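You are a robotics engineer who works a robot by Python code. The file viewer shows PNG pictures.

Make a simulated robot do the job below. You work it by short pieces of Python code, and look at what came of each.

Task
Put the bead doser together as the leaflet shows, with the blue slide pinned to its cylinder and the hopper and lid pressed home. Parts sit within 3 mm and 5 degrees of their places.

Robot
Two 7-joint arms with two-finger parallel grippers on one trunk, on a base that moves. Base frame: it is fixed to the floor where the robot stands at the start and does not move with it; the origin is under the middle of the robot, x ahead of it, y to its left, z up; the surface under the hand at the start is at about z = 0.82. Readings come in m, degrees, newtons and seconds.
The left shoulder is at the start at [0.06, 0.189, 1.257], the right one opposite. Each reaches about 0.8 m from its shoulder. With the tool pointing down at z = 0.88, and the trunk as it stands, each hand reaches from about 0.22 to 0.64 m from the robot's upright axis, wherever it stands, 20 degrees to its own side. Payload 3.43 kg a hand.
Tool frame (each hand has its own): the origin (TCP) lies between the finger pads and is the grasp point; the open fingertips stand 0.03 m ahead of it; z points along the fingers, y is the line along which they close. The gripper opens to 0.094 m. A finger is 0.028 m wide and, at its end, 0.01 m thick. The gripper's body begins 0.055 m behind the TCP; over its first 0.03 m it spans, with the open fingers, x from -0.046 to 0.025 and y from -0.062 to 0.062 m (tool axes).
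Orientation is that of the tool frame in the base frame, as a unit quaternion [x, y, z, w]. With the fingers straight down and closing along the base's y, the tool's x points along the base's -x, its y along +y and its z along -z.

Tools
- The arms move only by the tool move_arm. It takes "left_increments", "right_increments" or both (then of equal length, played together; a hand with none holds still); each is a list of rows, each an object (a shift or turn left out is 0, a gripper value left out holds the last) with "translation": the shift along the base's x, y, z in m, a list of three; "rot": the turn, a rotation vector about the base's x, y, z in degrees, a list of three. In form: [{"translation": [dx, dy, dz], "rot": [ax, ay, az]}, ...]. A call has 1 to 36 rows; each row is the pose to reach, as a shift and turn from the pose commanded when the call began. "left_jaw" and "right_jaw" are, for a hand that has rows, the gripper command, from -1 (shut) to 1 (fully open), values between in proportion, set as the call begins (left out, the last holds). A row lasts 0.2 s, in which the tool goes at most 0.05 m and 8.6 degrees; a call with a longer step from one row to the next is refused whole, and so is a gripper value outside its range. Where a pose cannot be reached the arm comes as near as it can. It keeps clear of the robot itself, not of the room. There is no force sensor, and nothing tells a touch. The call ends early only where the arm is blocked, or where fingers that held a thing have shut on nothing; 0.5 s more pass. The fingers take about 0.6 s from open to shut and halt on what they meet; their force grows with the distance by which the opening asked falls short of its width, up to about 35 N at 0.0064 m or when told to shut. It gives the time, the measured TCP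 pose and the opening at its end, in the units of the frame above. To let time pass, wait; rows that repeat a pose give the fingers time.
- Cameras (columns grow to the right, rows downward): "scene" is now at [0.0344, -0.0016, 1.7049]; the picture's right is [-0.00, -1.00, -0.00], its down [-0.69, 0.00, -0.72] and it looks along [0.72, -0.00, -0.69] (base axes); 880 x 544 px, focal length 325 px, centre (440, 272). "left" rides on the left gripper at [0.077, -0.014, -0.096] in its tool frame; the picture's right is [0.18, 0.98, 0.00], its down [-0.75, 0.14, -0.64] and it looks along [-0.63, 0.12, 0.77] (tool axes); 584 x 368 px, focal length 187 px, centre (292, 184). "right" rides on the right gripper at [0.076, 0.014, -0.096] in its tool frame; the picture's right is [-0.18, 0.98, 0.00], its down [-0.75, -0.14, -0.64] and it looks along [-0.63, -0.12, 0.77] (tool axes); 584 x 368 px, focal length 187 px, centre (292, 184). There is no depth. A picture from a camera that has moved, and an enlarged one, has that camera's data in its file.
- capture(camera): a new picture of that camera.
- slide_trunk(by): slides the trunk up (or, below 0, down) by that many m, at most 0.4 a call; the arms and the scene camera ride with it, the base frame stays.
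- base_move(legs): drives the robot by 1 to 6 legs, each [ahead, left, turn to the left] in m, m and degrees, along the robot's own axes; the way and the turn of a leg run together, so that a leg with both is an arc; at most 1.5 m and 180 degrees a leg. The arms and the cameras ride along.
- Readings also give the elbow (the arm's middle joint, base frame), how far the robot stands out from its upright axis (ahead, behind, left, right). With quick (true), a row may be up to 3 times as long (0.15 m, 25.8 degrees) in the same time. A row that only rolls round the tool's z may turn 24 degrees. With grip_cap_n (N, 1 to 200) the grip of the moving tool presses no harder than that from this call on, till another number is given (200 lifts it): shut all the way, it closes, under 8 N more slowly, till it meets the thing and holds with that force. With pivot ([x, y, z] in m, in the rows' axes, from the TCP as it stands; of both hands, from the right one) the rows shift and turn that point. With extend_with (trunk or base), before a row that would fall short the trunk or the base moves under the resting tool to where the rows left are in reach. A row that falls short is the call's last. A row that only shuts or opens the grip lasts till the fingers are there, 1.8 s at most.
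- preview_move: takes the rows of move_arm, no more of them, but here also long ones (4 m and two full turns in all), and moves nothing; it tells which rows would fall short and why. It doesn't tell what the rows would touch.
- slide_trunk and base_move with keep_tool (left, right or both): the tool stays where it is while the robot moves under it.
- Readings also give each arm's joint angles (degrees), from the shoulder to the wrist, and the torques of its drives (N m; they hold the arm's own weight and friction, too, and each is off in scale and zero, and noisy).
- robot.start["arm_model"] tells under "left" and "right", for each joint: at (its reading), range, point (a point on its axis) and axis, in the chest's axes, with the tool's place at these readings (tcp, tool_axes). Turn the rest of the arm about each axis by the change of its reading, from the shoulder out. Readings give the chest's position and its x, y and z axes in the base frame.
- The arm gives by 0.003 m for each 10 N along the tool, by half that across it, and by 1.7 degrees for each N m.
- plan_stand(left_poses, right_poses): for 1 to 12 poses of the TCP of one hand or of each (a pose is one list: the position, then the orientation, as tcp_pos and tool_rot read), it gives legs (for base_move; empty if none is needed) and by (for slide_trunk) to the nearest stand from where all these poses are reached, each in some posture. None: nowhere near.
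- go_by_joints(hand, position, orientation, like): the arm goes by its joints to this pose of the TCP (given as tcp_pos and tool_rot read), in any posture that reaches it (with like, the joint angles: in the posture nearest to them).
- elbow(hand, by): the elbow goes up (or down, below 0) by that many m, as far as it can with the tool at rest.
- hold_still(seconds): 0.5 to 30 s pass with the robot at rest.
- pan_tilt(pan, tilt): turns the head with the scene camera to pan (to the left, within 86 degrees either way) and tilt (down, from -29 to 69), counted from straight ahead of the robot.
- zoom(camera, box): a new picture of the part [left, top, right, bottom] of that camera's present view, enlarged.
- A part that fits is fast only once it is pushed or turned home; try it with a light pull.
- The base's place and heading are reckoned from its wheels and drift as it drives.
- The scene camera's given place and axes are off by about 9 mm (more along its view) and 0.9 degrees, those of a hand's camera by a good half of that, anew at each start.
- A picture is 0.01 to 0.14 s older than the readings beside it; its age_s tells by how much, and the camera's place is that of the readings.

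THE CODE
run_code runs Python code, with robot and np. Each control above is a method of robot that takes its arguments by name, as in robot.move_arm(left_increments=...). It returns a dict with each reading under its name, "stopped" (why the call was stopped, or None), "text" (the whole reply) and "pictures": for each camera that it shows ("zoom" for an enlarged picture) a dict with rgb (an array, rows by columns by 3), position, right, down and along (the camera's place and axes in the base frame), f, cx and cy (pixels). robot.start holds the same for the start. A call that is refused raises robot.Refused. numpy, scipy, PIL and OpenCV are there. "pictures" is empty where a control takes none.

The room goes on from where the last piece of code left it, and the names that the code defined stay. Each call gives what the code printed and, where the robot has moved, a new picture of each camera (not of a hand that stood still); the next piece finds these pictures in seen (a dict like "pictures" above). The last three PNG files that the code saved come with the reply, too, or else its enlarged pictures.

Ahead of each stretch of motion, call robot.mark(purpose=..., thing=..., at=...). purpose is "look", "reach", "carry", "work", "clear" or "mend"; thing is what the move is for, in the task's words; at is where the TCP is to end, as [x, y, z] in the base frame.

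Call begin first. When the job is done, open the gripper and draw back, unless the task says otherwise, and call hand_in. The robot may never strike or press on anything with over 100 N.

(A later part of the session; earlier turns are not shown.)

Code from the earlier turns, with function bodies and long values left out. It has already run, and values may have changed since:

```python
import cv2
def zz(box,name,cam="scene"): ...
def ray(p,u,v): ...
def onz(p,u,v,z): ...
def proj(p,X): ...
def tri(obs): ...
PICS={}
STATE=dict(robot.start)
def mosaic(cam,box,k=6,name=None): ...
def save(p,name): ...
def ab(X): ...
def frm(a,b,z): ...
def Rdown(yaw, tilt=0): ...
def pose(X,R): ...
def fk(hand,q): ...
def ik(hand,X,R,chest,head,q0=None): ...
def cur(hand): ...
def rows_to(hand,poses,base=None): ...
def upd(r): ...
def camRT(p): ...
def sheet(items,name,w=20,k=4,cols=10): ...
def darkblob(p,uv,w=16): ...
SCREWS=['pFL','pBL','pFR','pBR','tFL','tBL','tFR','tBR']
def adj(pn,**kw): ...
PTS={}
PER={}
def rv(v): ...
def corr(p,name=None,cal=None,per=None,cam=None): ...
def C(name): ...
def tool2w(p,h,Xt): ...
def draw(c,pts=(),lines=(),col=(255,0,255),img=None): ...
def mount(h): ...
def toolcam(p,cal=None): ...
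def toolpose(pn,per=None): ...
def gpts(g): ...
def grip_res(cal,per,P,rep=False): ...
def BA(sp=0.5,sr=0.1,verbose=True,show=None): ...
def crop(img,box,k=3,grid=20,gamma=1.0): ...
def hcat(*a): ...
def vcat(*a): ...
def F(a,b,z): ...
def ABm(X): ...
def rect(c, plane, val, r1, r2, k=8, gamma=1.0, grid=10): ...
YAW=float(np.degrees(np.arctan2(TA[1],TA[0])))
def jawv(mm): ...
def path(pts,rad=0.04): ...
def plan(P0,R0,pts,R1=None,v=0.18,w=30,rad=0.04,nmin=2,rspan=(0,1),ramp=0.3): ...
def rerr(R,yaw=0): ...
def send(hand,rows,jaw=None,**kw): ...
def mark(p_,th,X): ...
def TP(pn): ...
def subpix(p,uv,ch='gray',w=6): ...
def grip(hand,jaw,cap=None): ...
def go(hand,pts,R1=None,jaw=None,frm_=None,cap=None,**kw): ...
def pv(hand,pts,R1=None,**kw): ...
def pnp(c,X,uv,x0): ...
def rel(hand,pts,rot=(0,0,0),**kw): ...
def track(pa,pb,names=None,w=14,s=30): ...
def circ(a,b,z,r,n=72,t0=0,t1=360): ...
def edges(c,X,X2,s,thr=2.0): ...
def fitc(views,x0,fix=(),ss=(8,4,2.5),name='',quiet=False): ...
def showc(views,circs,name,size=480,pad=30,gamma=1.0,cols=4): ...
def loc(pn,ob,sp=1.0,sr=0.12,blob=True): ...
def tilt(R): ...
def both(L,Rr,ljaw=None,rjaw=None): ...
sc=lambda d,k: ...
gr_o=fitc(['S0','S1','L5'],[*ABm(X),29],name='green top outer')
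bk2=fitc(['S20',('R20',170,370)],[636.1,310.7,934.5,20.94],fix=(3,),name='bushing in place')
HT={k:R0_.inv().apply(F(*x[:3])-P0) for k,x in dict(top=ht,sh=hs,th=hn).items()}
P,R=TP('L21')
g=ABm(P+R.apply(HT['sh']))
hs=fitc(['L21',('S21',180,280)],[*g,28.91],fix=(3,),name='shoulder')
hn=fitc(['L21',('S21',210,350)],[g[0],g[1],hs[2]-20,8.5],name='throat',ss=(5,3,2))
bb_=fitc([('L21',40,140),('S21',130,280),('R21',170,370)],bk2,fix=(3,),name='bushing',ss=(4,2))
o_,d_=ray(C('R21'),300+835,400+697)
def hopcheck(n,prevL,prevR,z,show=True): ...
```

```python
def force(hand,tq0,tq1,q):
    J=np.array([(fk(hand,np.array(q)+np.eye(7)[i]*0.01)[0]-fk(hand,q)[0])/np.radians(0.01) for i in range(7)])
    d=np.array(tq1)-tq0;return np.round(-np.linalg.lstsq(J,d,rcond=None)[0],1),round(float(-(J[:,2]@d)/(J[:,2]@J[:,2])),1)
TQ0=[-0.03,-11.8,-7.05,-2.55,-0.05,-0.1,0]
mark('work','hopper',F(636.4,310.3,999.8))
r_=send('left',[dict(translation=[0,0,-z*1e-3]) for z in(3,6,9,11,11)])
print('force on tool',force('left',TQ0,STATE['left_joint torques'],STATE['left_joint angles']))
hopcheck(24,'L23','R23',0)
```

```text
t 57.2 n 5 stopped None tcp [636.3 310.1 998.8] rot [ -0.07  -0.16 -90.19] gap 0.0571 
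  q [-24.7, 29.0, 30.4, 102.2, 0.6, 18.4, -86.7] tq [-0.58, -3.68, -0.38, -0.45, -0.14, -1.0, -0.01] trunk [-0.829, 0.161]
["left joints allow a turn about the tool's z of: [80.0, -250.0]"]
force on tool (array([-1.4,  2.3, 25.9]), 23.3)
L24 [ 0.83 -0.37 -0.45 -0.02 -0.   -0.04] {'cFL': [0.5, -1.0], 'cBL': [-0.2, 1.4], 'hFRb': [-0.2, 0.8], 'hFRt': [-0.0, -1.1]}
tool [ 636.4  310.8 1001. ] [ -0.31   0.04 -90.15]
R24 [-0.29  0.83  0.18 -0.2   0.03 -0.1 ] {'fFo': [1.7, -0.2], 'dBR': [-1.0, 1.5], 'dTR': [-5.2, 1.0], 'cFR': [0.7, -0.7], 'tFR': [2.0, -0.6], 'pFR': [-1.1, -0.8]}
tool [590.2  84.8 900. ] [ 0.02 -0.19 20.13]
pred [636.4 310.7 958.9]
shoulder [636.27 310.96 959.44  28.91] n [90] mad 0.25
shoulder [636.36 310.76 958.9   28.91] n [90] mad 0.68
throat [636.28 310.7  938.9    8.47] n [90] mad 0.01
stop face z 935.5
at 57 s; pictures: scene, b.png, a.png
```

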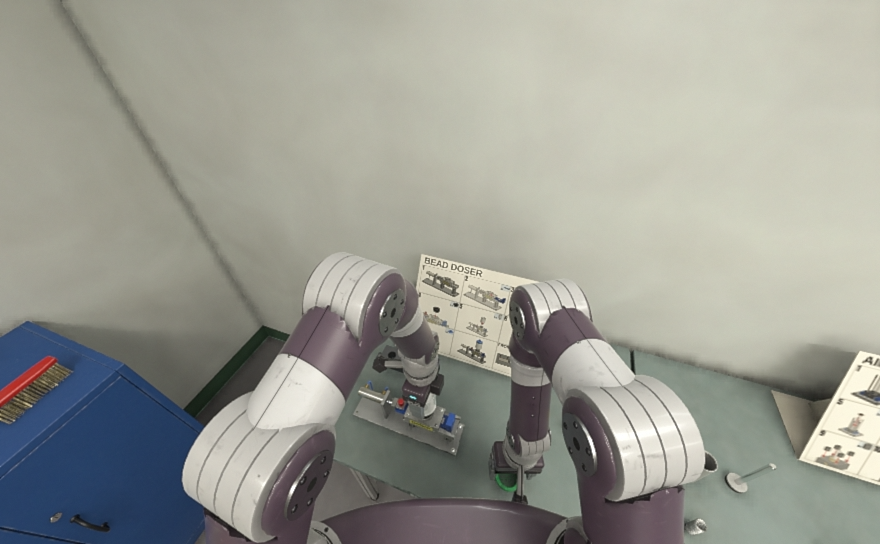

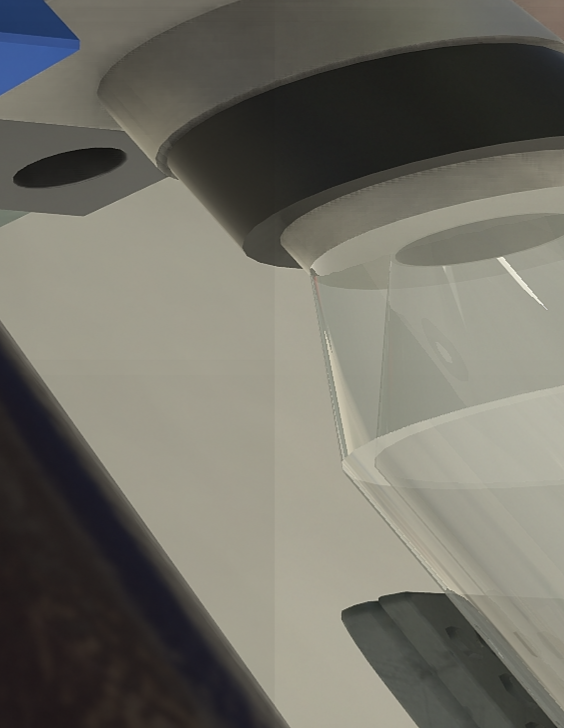

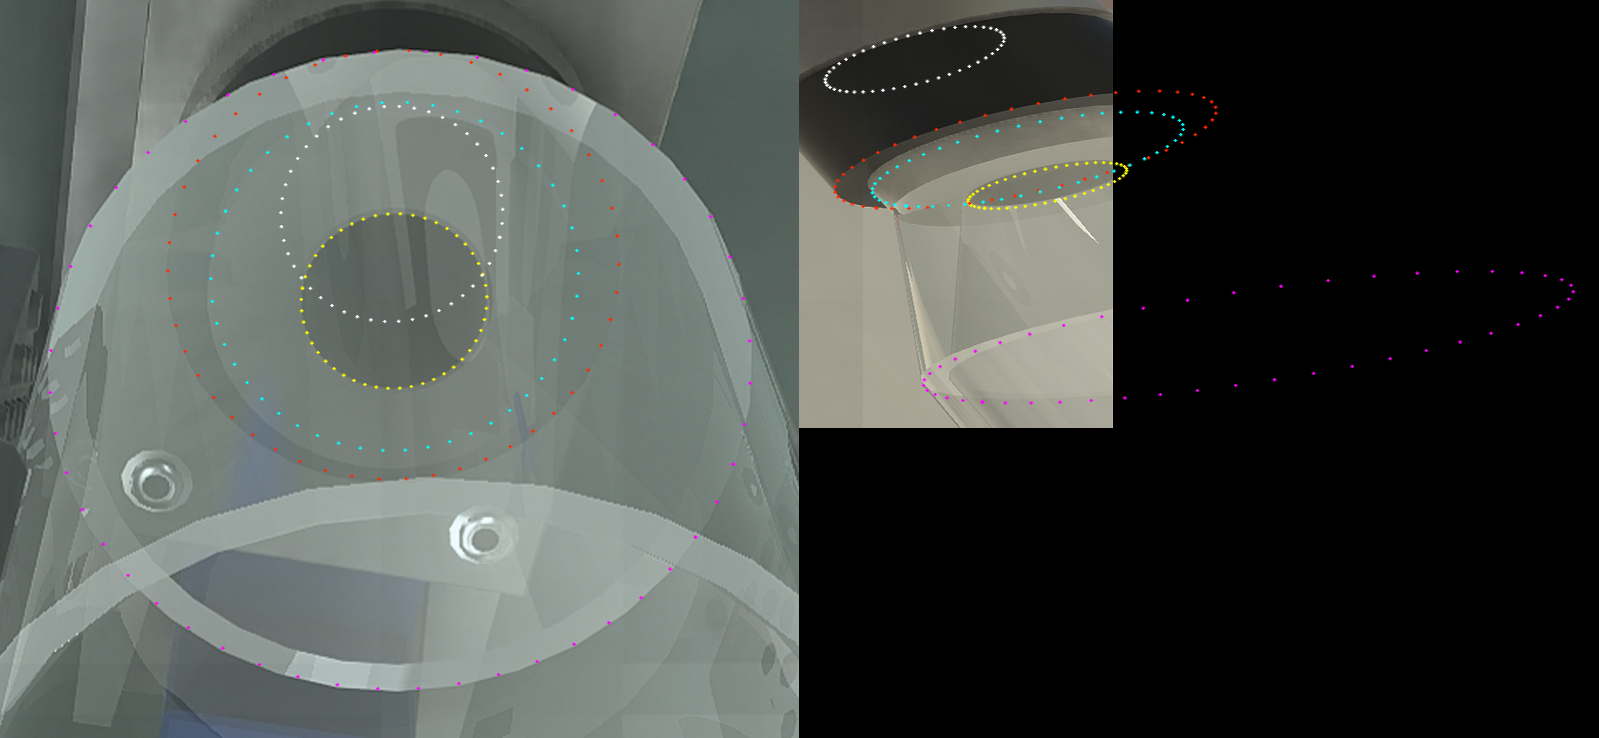

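```python
def sidez(Rn):
    a=fitc([(Rn,170,330)],[636.25,310.8,934.5,20.94],fix=(0,3),ss=(20,10,4,2),name='side: bushing top')
    b=fitc([(Rn,170,380)],[636.25,310.8,a[2]+4,8.47],fix=(0,3),ss=(14,8,4,2),name='side: throat');print('throat above bushing',round(b[2]-a[2],2))
sidez('R23');sidez('R24')
r_=send('left',[dict(translation=[0,0,z*1e-3]) for z in(5,10,13,14.5)])
print('force on tool',force('left',TQ0,STATE['left_joint torques'],STATE['left_joint angles']))
hopcheck(25,'L24','R24',0);sidez('R25')
```

```text
side: bushing top [636.25 310.82 934.46  20.94] n [67] mad 0.25
side: throat [636.25 310.86 938.86   8.47] n [78] mad 0.22
throat above bushing 4.4
side: bushing top [636.25 310.87 934.44  20.94] n [70] mad 0.23
side: throat [636.25 311.01 938.49   8.47] n [85] mad 0.24
throat above bushing 4.06
t 58.3 n 4 stopped None tcp [ 637.5  310.9 1002.9] rot [ -0.12  -0.04 -90.19] gap 0.0571 
  q [-24.9, 27.9, 30.5, 103.1, 0.3, 18.6, -86.2] tq [0.28, -12.22, -6.68, -2.22, -0.26, -0.09, 0.06] trunk [-0.829, 0.161]
["left joints allow a turn about the tool's z of: [80.0, -250.0]"]
force on tool (array([ 0.7, -1.4, -1.4]), -0.0)
L25 [ 0.19 -0.4   0.18 -0.04  0.08 -0.03] {'cFL': [-0.0, -0.8], 'cBL': [0.4, 1.2], 'hFRb': [-0.6, 1.3], 'hFRt': [0.2, -1.6]}
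tool [ 636.4  310.6 1003.6] [ -0.19   0.1  -90.11]
R25 [-0.22  0.24  1.44 -0.15  0.   -0.15] {'fFo': [1.3, 0.0], 'dBR': [-1.3, 1.0], 'dTR': [-3.7, 1.2], 'cFR': [0.7, -0.5], 'tFR': [2.4, -0.5], 'pFR': [-0.9, -1.2]}
tool [591.9  84.9 900. ] [-0.01 -0.15 20.02]
pred [636.3 310.6 961.6]
shoulder [636.22 310.82 962.02  28.91] n [90] mad 0.24
shoulder [636.28 310.65 961.6   28.91] n [90] mad 0.51
throat [636.19 310.66 941.6    8.47] n [90] mad 0.06
stop face z 938.2
side: bushing top [636.25 311.24 932.72  20.94] n [12] mad 0.28
side: throat [636.25 308.44 936.31   8.47] n [41] mad 0.51
throat above bushing 3.59
at 58 s; pictures: scene, left, b.png, a.png
```

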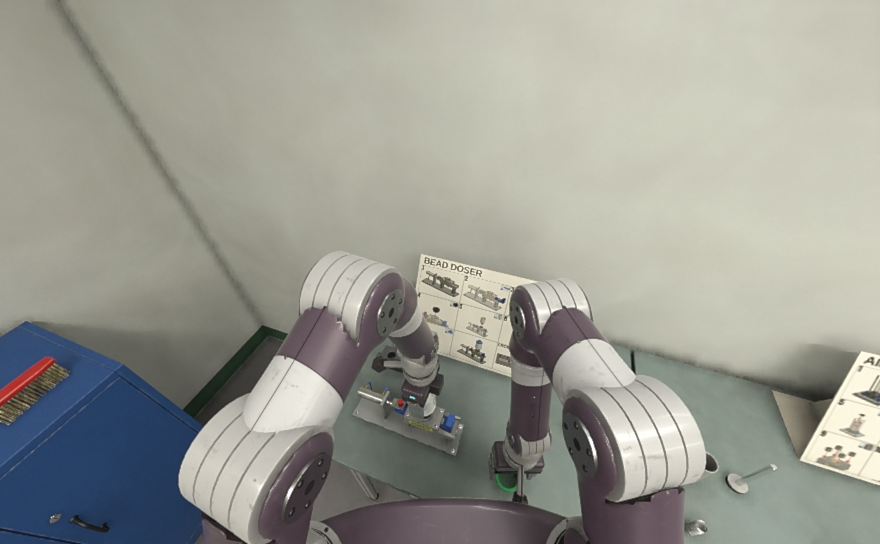

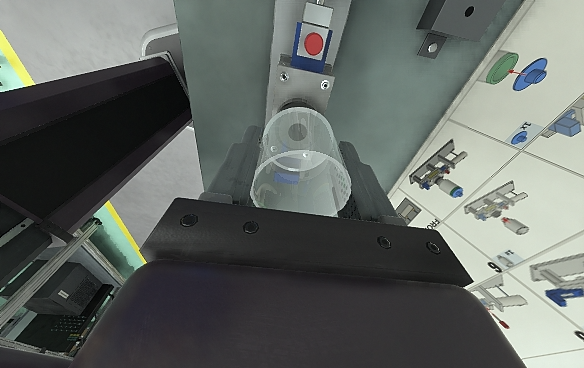

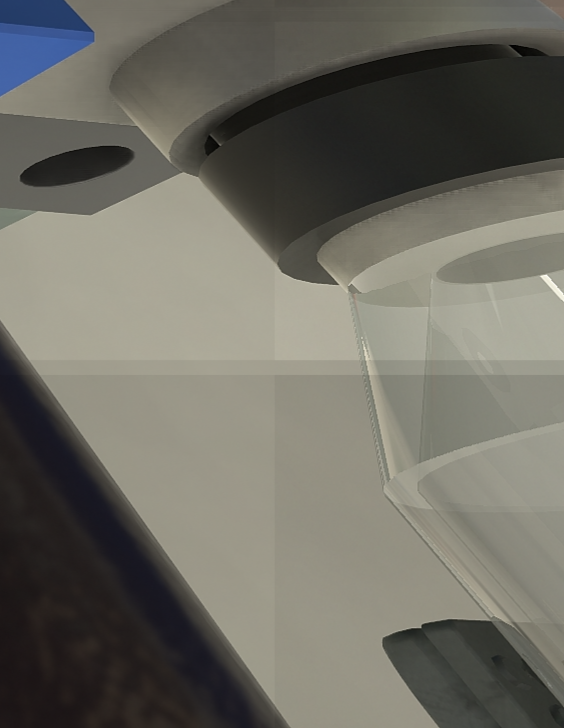

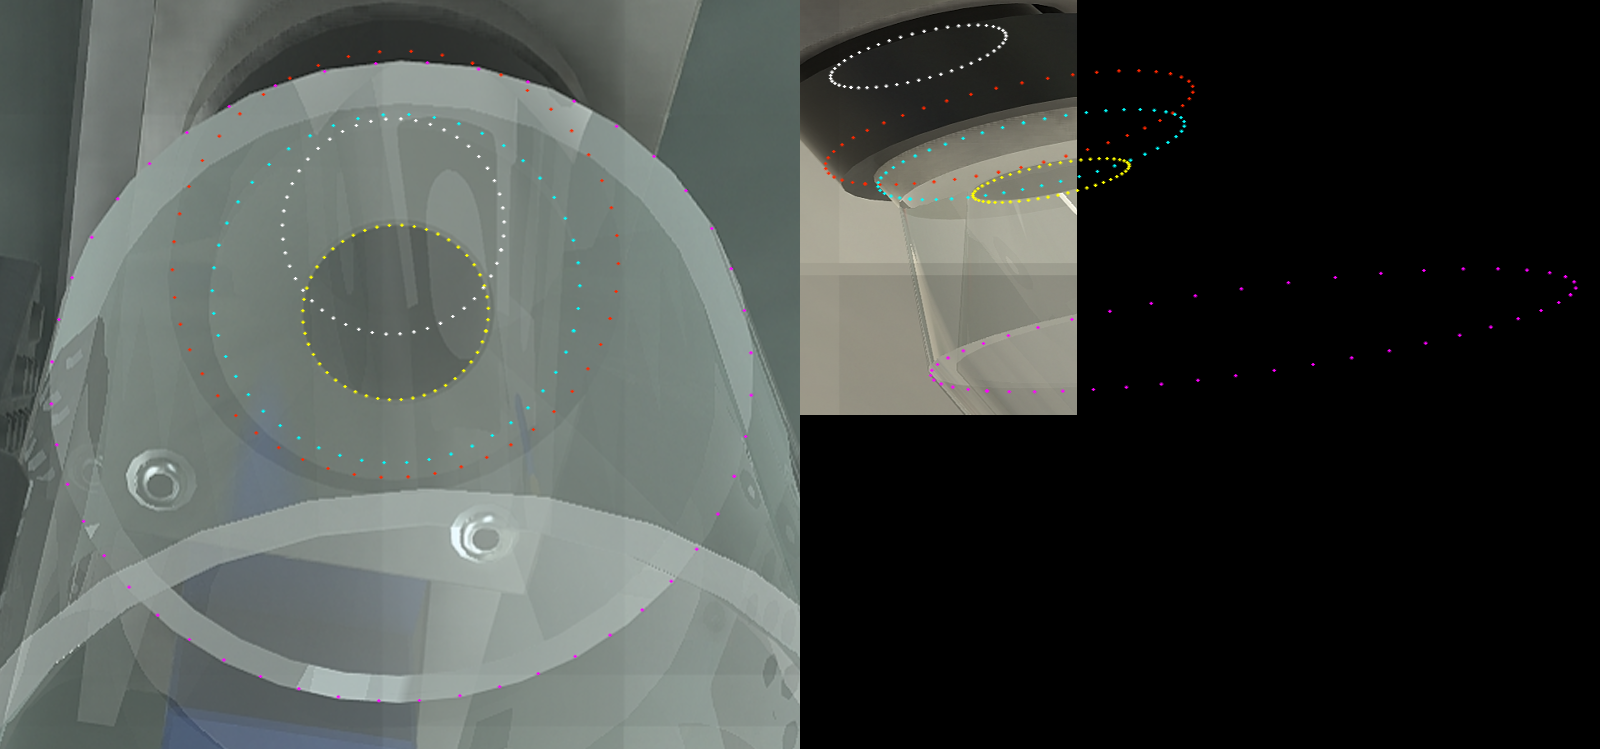

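```python
r_=send('left',[dict(translation=[0,0,-z*1e-3]) for z in(2.5,4.5,5)])
print('force on tool',force('left',TQ0,STATE['left_joint torques'],STATE['left_joint angles']))
mark('clear','hopper',F(640,520,1090))
r_=grip('left',jawv(76))
hopcheck(26,'L25','R25',0);sidez('R26')
m=mosaic('right',[100,60,584,330],k=6,name='R27');loc('R27',track('R20','R27'),blob=False)
g1=fitc(['R27'],gr_o,fix=(2,),name='sieve');fitc(['R27'],gr_o,fix=(3,),name='sieve')
```

```text
t 59.0 n 3 stopped None tcp [636.6 310.4 999.4] rot [ -0.12  -0.04 -90.19] gap 0.0571 
  q [-24.9, 28.5, 30.6, 102.7, 0.3, 18.2, -86.3] tq [0.56, -10.23, -5.68, -1.99, -0.13, -0.35, 0.03] trunk [-0.829, 0.161]
["left joints allow a turn about the tool's z of: [80.0, -250.0]"]
force on tool (array([-0.9, -1.4,  5. ]), 4.7)
t 59.8 n 1 stopped None tcp [636.2 310.8 999.5] rot [  0.06   0.57 -90.19] gap 0.0762 
  q [-25.1, 28.8, 30.7, 102.5, -1.1, 18.3, -84.7] tq [-0.71, -11.64, -6.96, -2.75, -0.08, -0.1, 0.12] trunk [-0.829, 0.161]
["left joints allow a turn about the tool's z of: [80.0, -250.0]"]
L26 [ 1.13  0.01 -0.85  0.    0.05 -0.  ] {'cFL': [0.4, -0.8], 'cBL': [0.0, 1.1], 'hFRb': [-0.5, 1.4], 'hFRt': [0.1, -2.0]}
tool [636.2 311.2 999.3] [  0.21   0.3  -90.13]
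R26 [-0.08  0.39  1.4  -0.16  0.01 -0.16] {'fFo': [1.6, -0.0], 'dBR': [-1.7, 0.8], 'dTR': [-3.9, 1.2], 'cFR': [0.8, -0.3], 'tFR': [2.4, -0.5], 'pFR': [-0.8, -1.2]}
tool [591.6  85.2 899.9] [-0.03 -0.16 20.02]
pred [636.  311.5 957.3]
shoulder [636.47 310.15 953.94  28.91] n [41] mad 0.78
shoulder [636.34 310.44 957.3   28.91] n [47] mad 0.66
throat [636.27 310.01 937.3    8.47] n [90] mad 0.44
stop face z 933.9
side: bushing top [636.25 311.21 934.38  20.94] n [66] mad 0.01
side: throat [636.25 311.3  938.45   8.47] n [78] mad 0.01
throat above bushing 4.07
R27 [-0.48  0.44  1.56 -0.13  0.01 -0.23] {'fFo': [0.9, 0.8], 'dBR': [-0.6, 0.9], 'dTR': [-4.5, 0.7], 'cFR': [0.5, -0.9], 'tFR': [2.4, -0.8], 'yb': [-0.2, -0.3], 'pFR': [-0.6, -0.5]}
tool [591.3  84.9 900. ] [-0.01 -0.14 19.95]
sieve [590.51  84.57 843.47  29.  ] n [90] mad 0.24
sieve [590.41  84.56 843.67  28.96] n [90] mad 0.24
at 60 s; pictures: scene, left, b.png, a.png
```

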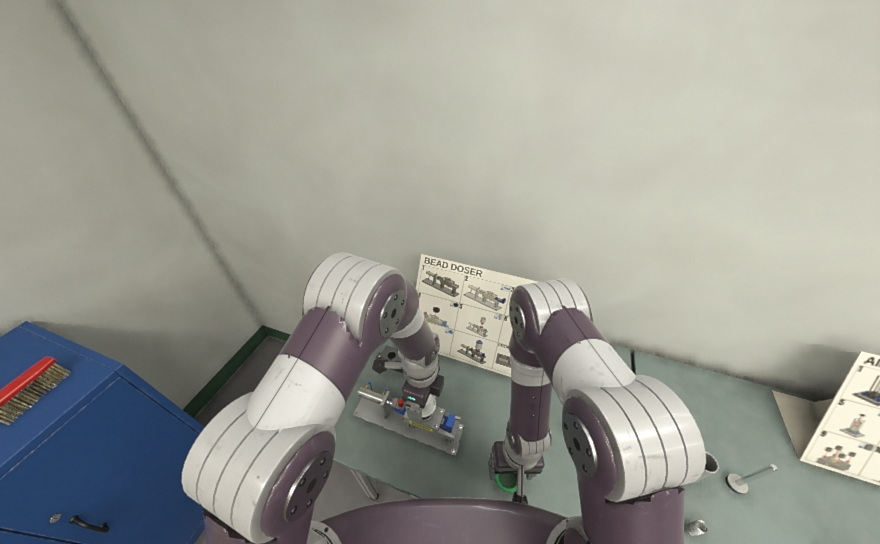

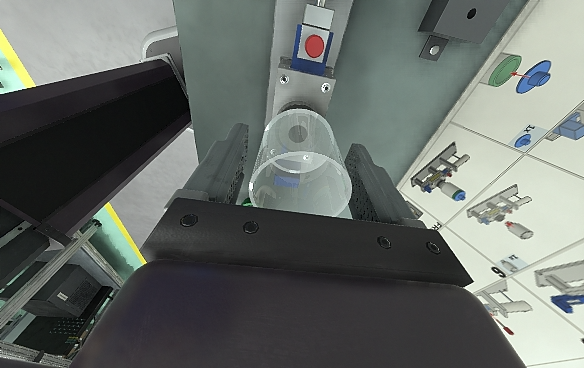

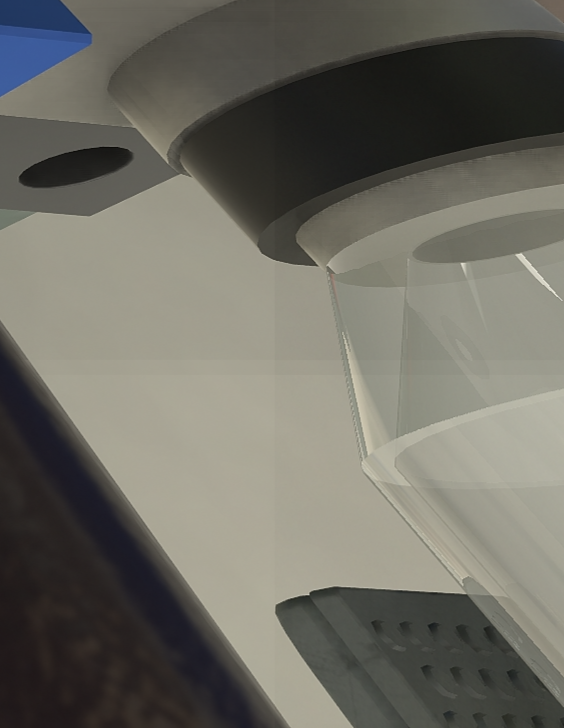

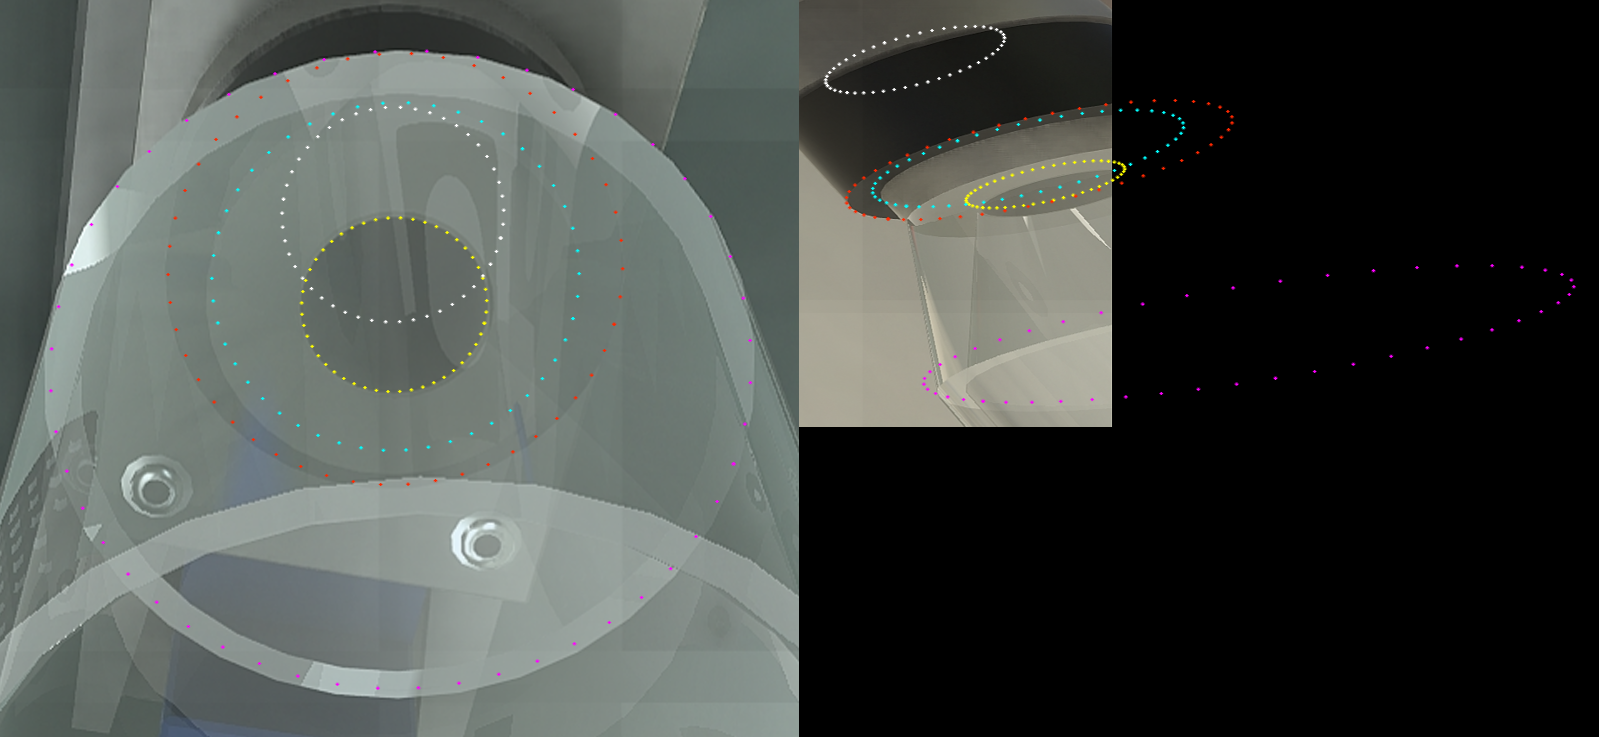

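```python
PL,RL=TP('L26');PR,RR=TP('R27')
mark('reach','green sieve',F(590.5,84.6,865.2))
r_=both(dict(P0=PL,R0=RL,pts=[F(636.3,385,1045),F(640,520,1090)],R1=Rdown(YAW-20),rad=0.05,v=0.18,w=40,rspan=(0.2,1),ramp=0.15,nmin=14),
        dict(P0=PR,R0=RR,pts=[F(590.5,84.6,885),F(590.5,84.6,865.2)],R1=Rdown(YAW+20),rad=0.01,v=0.05))
r_=grip('right',-1)
m=mosaic('right',[100,60,584,330],k=6,name='R28');save(cv2.resize(draw(C('R28'),list(PTS.values())),None,fx=.6,fy=.6,interpolation=cv2.INTER_AREA),'b.png')
m=mosaic('left',[0,20,330,240],k=6,name='L28');save(cv2.resize(draw(C('L28'),list(PTS.values())),None,fx=.75,fy=.75,interpolation=cv2.INTER_AREA),'a.png')
m=mosaic('scene',[315,320,640,500],name='S28');loc('S28',track('S20','S28',['pFL','pFR','pBR','tFR','tBR','cBR','hFRb']))
```

```text
t 63.1 14 None ["left joints allow a turn about the tool's z of: [120.0, -220.0]", "right joints allow a turn about the tool's z of: [160.0, -180.0]"]
left [ 640.5  521.  1089.8] [  0.09   0.13 -19.73] 0.0762 [6.8, 24.4, 21.6, 97.0, -0.3, 36.9, -47.0] [0.13, -12.86, -7.39, -3.29, -0.13, -0.15, 0.04]
right [590.2  84.9 863.4] [ 0.04  0.16 20.16] 0.0714 [-10.6, 42.2, 51.4, 108.3, -0.2, -22.0, 11.3] [1.22, -9.19, -5.52, 0.95, -0.18, -0.09, 0.07]
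t 64.0 n 1 stopped None tcp [590.1  84.7 863.5] rot [ 0.07  0.15 20.16] gap 0.0567 
  q [-10.6, 42.2, 51.4, 108.3, -0.2, -21.9, 11.3] tq [0.8, -9.07, -5.61, 0.94, -0.16, -0.03, 0.09] trunk [-0.829, 0.161]
["right joints allow a turn about the tool's z of: [160.0, -180.0]"]
S28 [ 0.17 -0.03 -0.15 -0.   -0.    0.  ] {'pFL': [0.0, -0.1], 'pFR': [0.1, -0.1], 'pBR': [-0.3, -0.3], 'tFR': [-0.1, -0.2], 'tBR': [-0.1, -0.2], 'hFRb': [0.2, 0.4], 'cBR': [0.3, 0.4]}
at 64 s; pictures: scene, right, left, b.png, a.png
```

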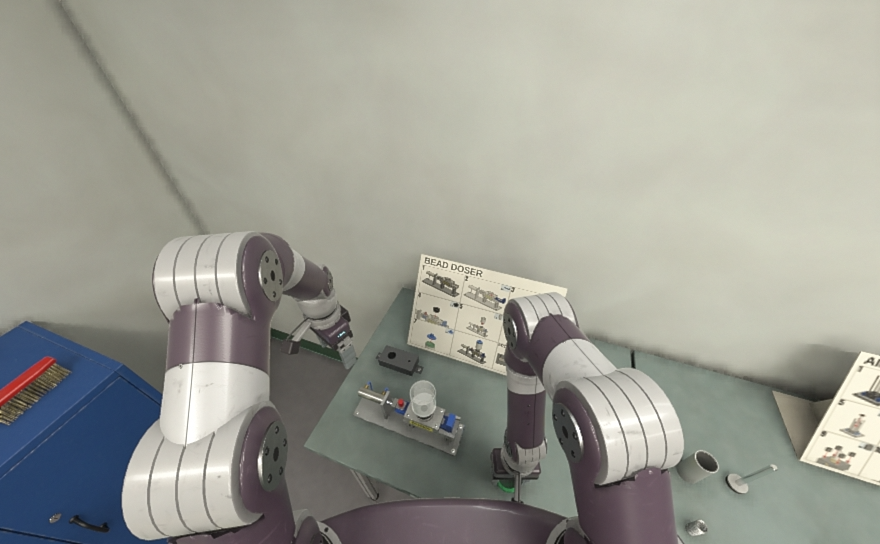

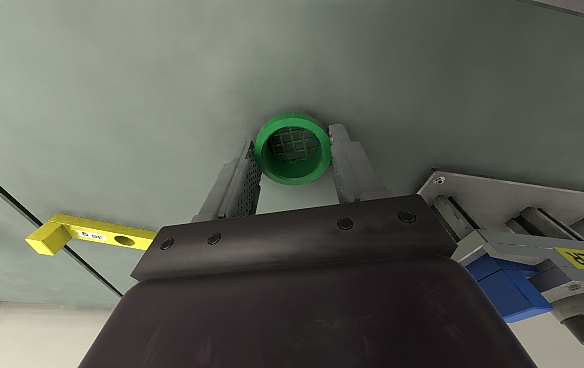

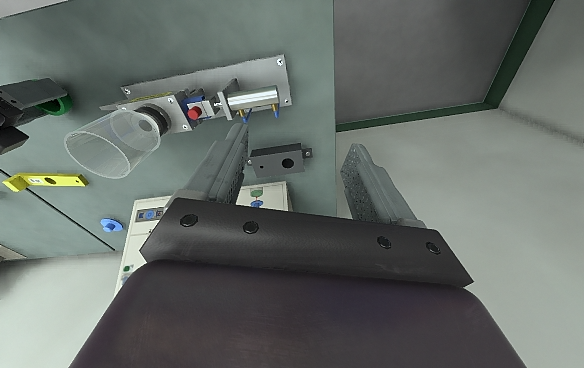

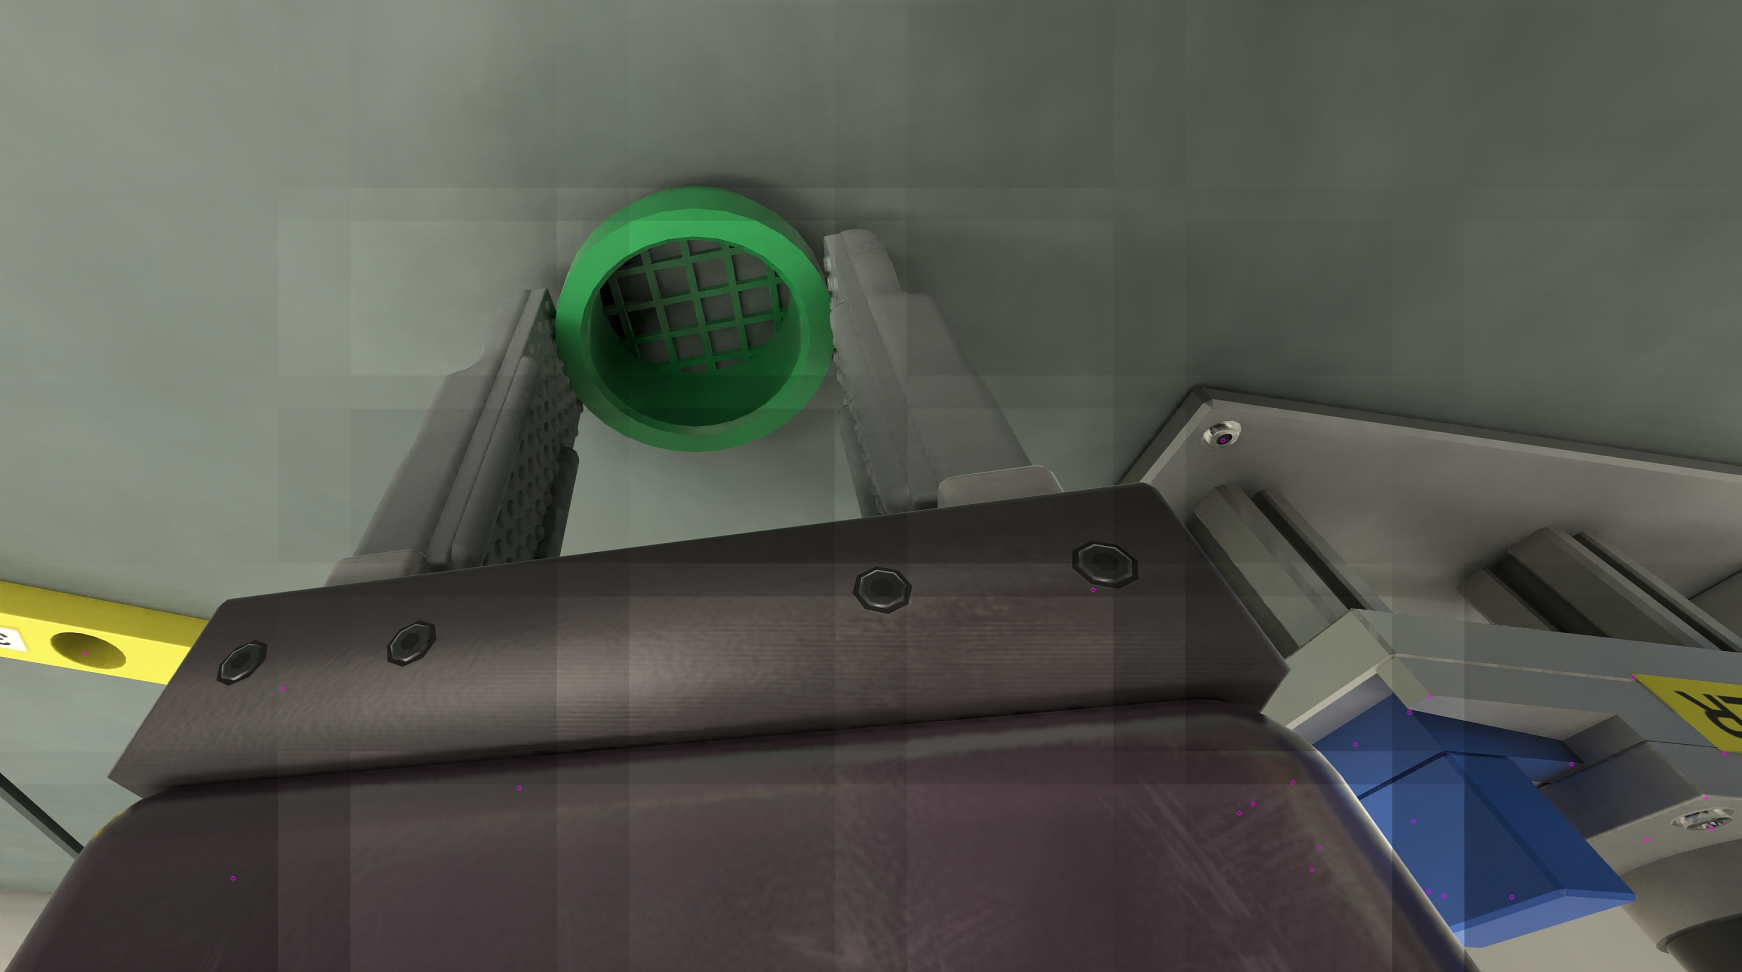

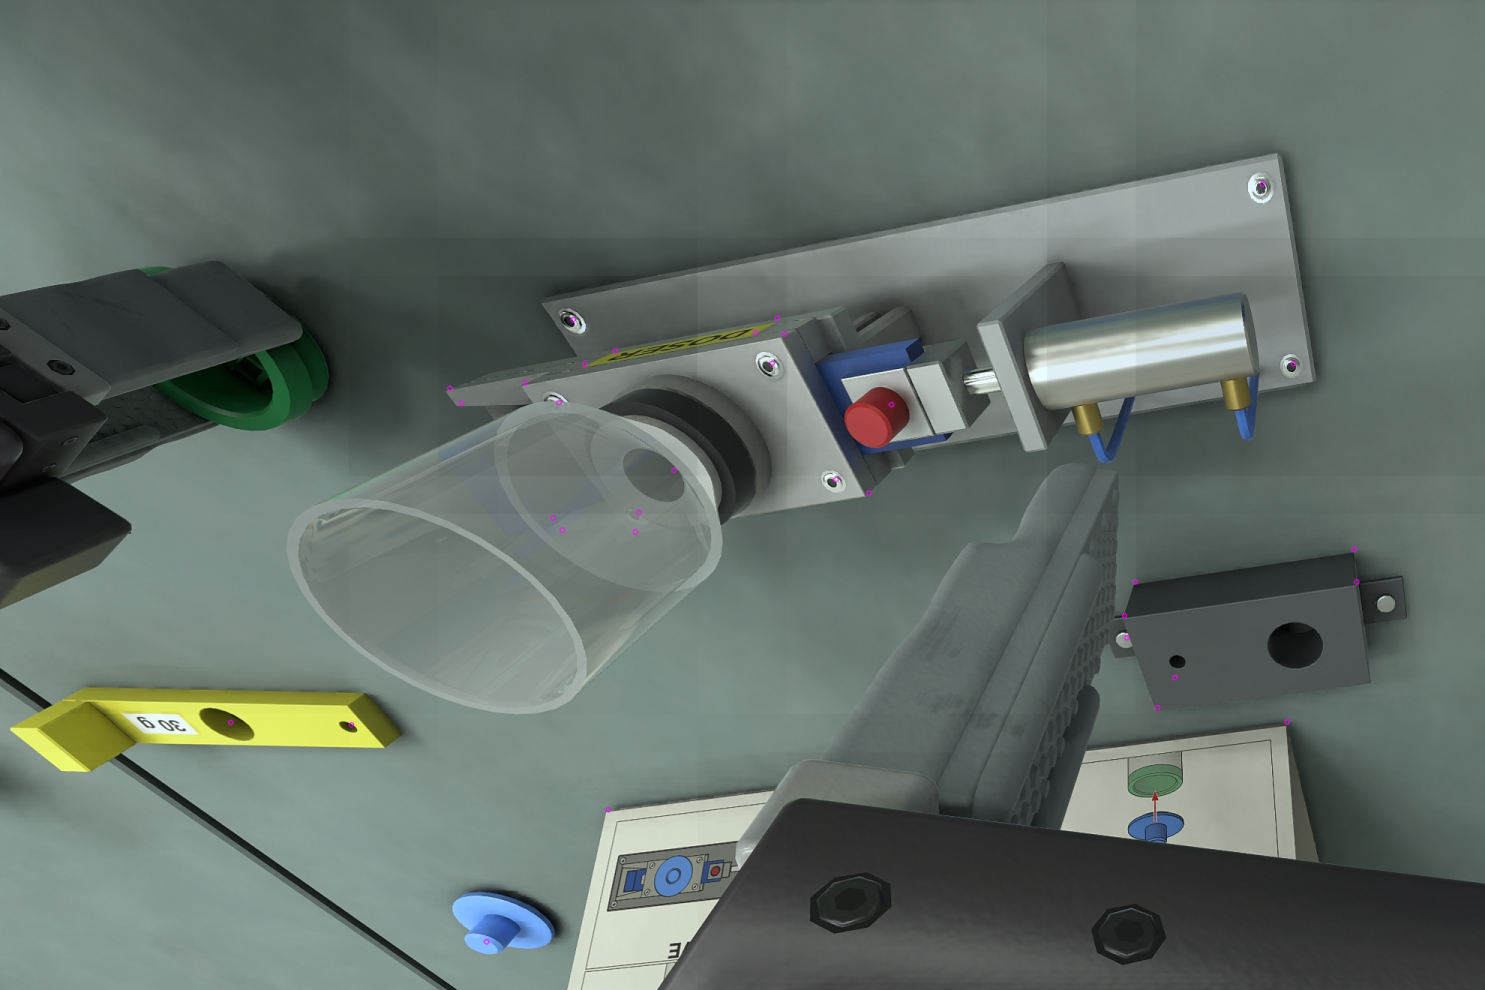

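```python
loc('L28',sc(dict(pFL=(1260.5,188),pBL=(1290.5,367),pFR=(569,321.5),tFL=(766,365),tBL=(831,482),fFo=(446,390),cFR=(521,385),cBL=(866,496),hFRb=(1134,584),hFLb=(1355,552),hFLt=(1356,585),hBRt=(1157,711),ys=(348,727),yb=(227.5,724),lBR=(607,812),lid=(484,943)),.75),blob=False)
loc('R28',{**sc(dict(fFo=(1428,696),dBR=(1634,674),dTR=(1724,750),cFR=(1703,795),yb=(89,650)),.6),'pFR':darkblob(PICS['R28'],(1224/.6,438/.6))},blob=False)
rim=fitc(['L28','S28'],[636.3,311,1020.2,28.9],name='rim outer',ss=(5,3,2));rim_i=fitc(['L28','S28'],[*rim[:3],26.3],name='rim inner',ss=(4,3,2))
g1=fitc(['R28'],gr_o,fix=(3,),name='sieve');P0,R0_=TP('R28');GT=R0_.inv().apply(F(*g1[:3])-P0);print(GT*1e3)
off=-R0_.apply(GT);off[2]=0
mark('carry','green sieve',F(*rim[:2],1051)+off)
r_=go('right',[P0+[0,0,0.03],F(645,150,1040),F(642,215,1094),F(*rim[:2],1094)+off,F(*rim[:2],1071)+off],Rdown(YAW+20),frm_=(P0,R0_),v=0.18,rad=[0.02,0.06,0.04,0.02])
m=mosaic('right',[150,0,480,230],k=6,name='R29');save(cv2.resize(draw(C('R29'),list(PTS.values())),None,fx=.75,fy=.75,interpolation=cv2.INTER_AREA),'a.png')
m=mosaic('left',[0,20,330,240],k=6,name='L29');loc('L29',track('L28','L29'),blob=False);save(m['rgb'][450:1320,0:1100],'b.png')
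```

```text
L28 [ 0.75  0.66 -1.62  0.01  0.1   0.03] {'pFL': [0.5, -2.0], 'pBL': [1.9, -0.9], 'pFR': [1.1, -0.1], 'tFL': [2.5, 1.1], 'tBL': [1.6, 0.4], 'fFo': [-1.0, 0.6], 'cFR': [-0.4, 0.0], 'cBL': [-0.9, -0.2], 'hFRb': [-0.6, 0.6], 'hFLb': [-2.5, 0.2], 'hFLt': [-0.7, -0.1], 'hBRt': [-1.6, -0.6], 'ys': [0.7, -0.5], 'yb': [0.2, 0.1], 'lBR': [-1.5, -0.4], 'lid': [-0.0, 1.1]}
tool [ 639.9  520.4 1088.9] [  0.16  -0.04 -19.75]
R28 [-0.2   0.17  0.48 -0.17 -0.07 -0.06] {'fFo': [1.4, -2.6], 'dBR': [-2.3, 1.3], 'dTR': [-0.8, 1.4], 'cFR': [1.9, -0.1], 'yb': [0.3, 0.4], 'pFR': [-1.0, -1.0]}
tool [590.   84.6 864.4] [-0.04 -0.17 20.08]
rim outer [ 636.24  311.09 1019.49   28.93] n [90, 90] mad 0.22
rim inner [ 636.23  311.   1019.41   26.89] n [90, 88] mad 0.25
sieve [590.67  84.88 843.5   28.96] n [87] mad 0.24
[-0.6211  0.0539 20.9001]
t 68.6 n 16 stopped None tcp [ 635.4  310.8 1068.7] rot [ 0.12  0.66 20.27] gap 0.0567 
  q [-36.0, 27.5, 19.6, 100.1, 0.8, 33.1, 35.9] tq [1.11, -11.54, -9.83, -3.94, -0.14, -0.04, 0.08] trunk [-0.829, 0.161]
["right joints allow a turn about the tool's z of: [130.0, -210.0]"]
L29 [ 0.73 -0.16 -2.02 -0.03  0.12 -0.  ] {'pFL': [0.4, -1.9], 'pBL': [2.0, -0.7], 'tFL': [2.3, 0.9], 'tBL': [1.3, 0.3], 'fFo': [-0.2, 0.4], 'cFR': [-0.1, -0.1], 'cBL': [-0.9, -0.4], 'hFRb': [-0.7, 1.0], 'hFLb': [-2.6, 0.5], 'hFLt': [-0.9, -0.0], 'hBRt': [-1.8, -0.5], 'lBR': [-0.6, -0.5], 'lid': [0.7, 0.7]}
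tool [ 640.   521.4 1088.6] [  0.05   0.02 -19.77]
at 69 s; pictures: scene, right, a.png, b.png
```

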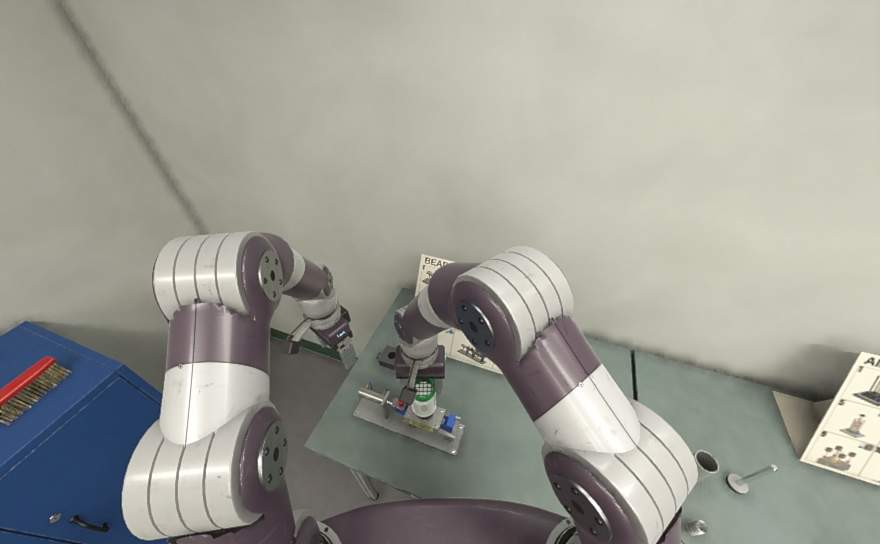

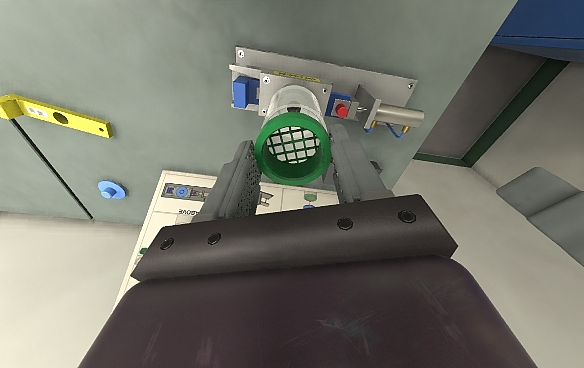

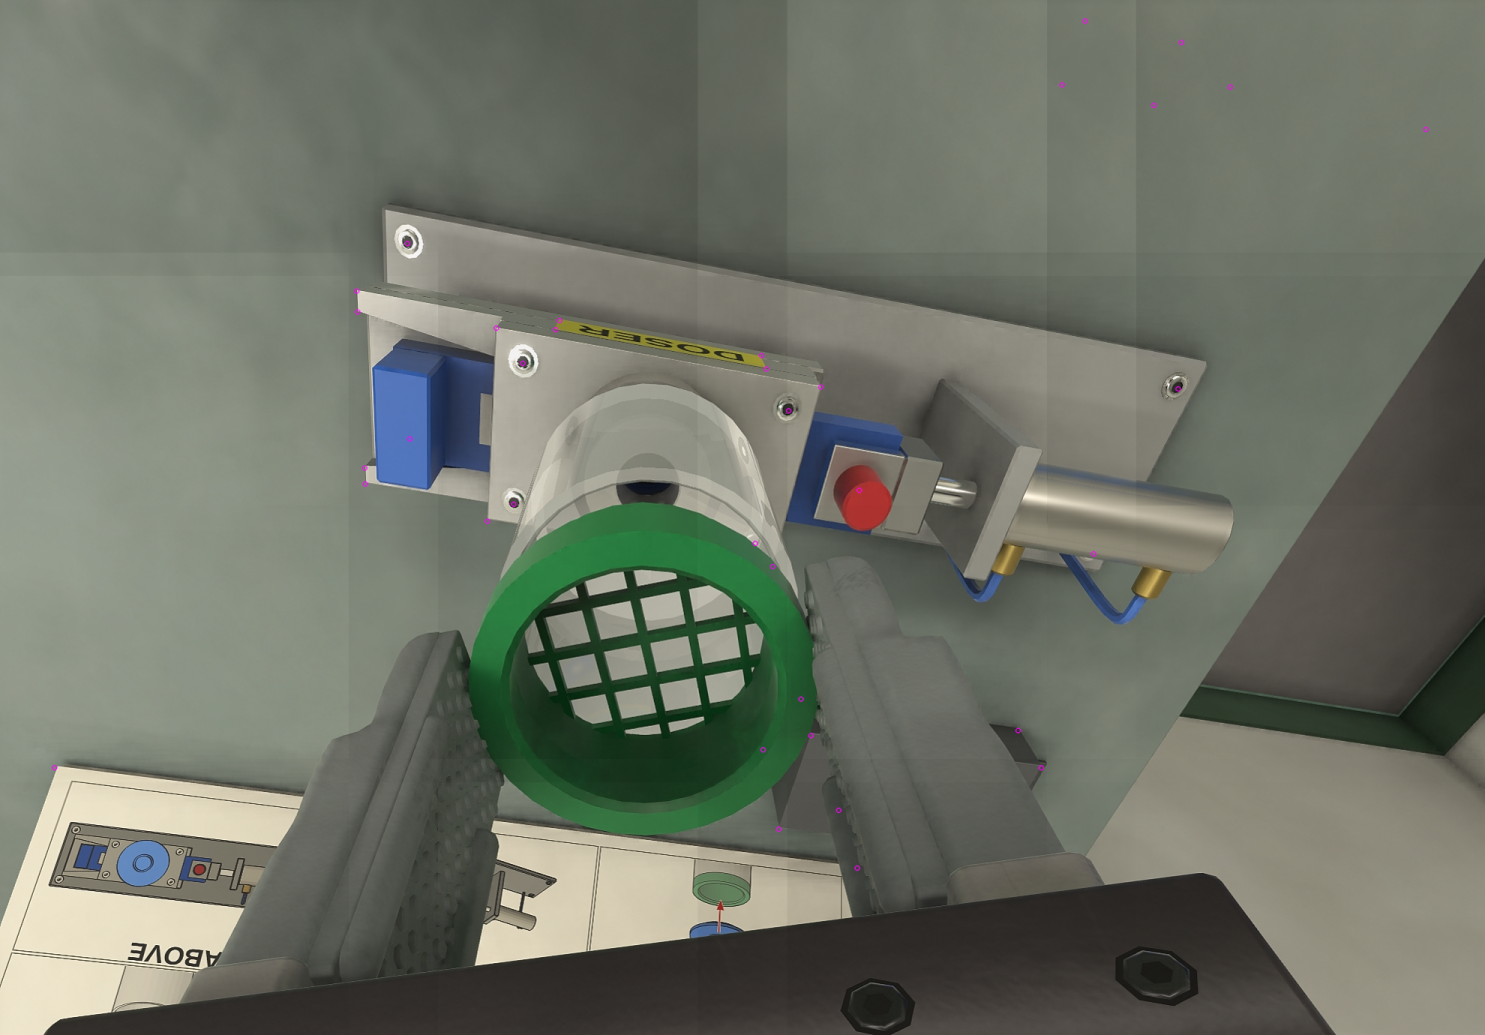

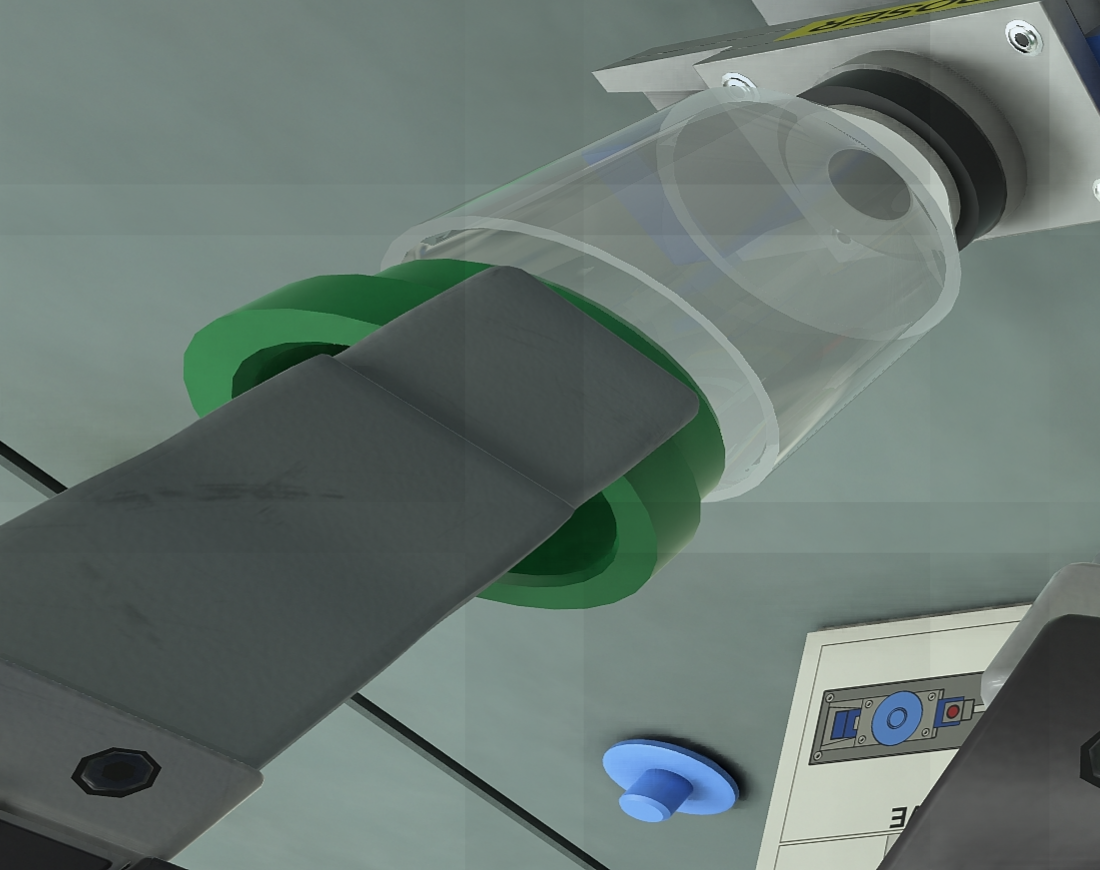

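```python
ob=sc(dict(pFR=(407,242),pFL=(1177,388),tFR=(522,362),tFL=(788,409),tBR=(514,503),fFo=(357,290),fBo=(366,482),cFR=(497,327),cFL=(820,385),cBR=(487,518),lBR=(56,766)),.75)
for n in SCREWS:
    if n in ob: ob[n]=darkblob(PICS['R29'],ob[n],w=14)
loc('R29',ob,blob=False)
P,R=TP('R29');g=ABm(P+R.apply(GT));print('pred',g)
s1=fitc(['R29',('L29',-60,60),('L29',160,230)],[*g,28.96],fix=(3,),name='sieve top')
s2=fitc([('L29',20,70),('L29',130,175)],[*s1[:2],s1[2]-24,24.6],fix=(2,),name='sieve bottom')
r1=fitc([('R29',140,250),('L29',10,190)],rim,fix=(3,),name='rim',ss=(5,3,2))
showc(['R29','L29'],[s1,s2,r1],'a.png',size=750)
ld_o=fitc(['S0','S1','R1','L2','L29'],[936.8,-97.5,829.5,29],name='lid disc');ld_k=fitc(['S0','S1','R1','L2','L29'],[936.8,-97.5,844,11],name='lid knob',ss=(5,3,2))
showc(['S1','R1','L2','R15'],[ld_o,ld_k,[*ld_o[:2],ld_o[2]-3,29],[*ld_o[:2],819.7,21.5],[*ld_o[:3],11]],'b.png',size=700,cols=2)
```

```text
R29 [ 0.05  0.21  0.99 -0.05 -0.04 -0.01] {'pFR': [0.2, 0.3], 'pFL': [-0.1, -0.1], 'tFR': [-0.2, -0.5], 'tFL': [0.1, -0.4], 'tBR': [-0.2, -0.4], 'fFo': [0.3, -0.3], 'fBo': [-0.1, 0.3], 'cFR': [-0.7, -0.5], 'cFL': [0.2, 0.6], 'cBR': [0.9, 1.8], 'lBR': [-0.2, -0.1]}
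tool [ 636.2  310.4 1069.7] [-0.12  0.5  20.13]
pred [ 636.6  310.7 1048.8]
sieve top [ 636.48  310.67 1049.12   28.96] n [84, 73, 90] mad 0.78
sieve bottom [ 636.98  308.72 1025.12   25.33] n [90, 85] mad 0.29
rim [ 636.38  311.25 1019.57   28.93] n [89, 89] mad 0.24
lid disc [936.91 -97.27 828.11  28.95] n [90, 90, 90, 81, 86] mad 0.24
lid knob [936.69 -97.22 845.04  10.78] n [88, 87, 83, 63, 68] mad 0.36
at 69 s; pictures: a.png, b.png
```

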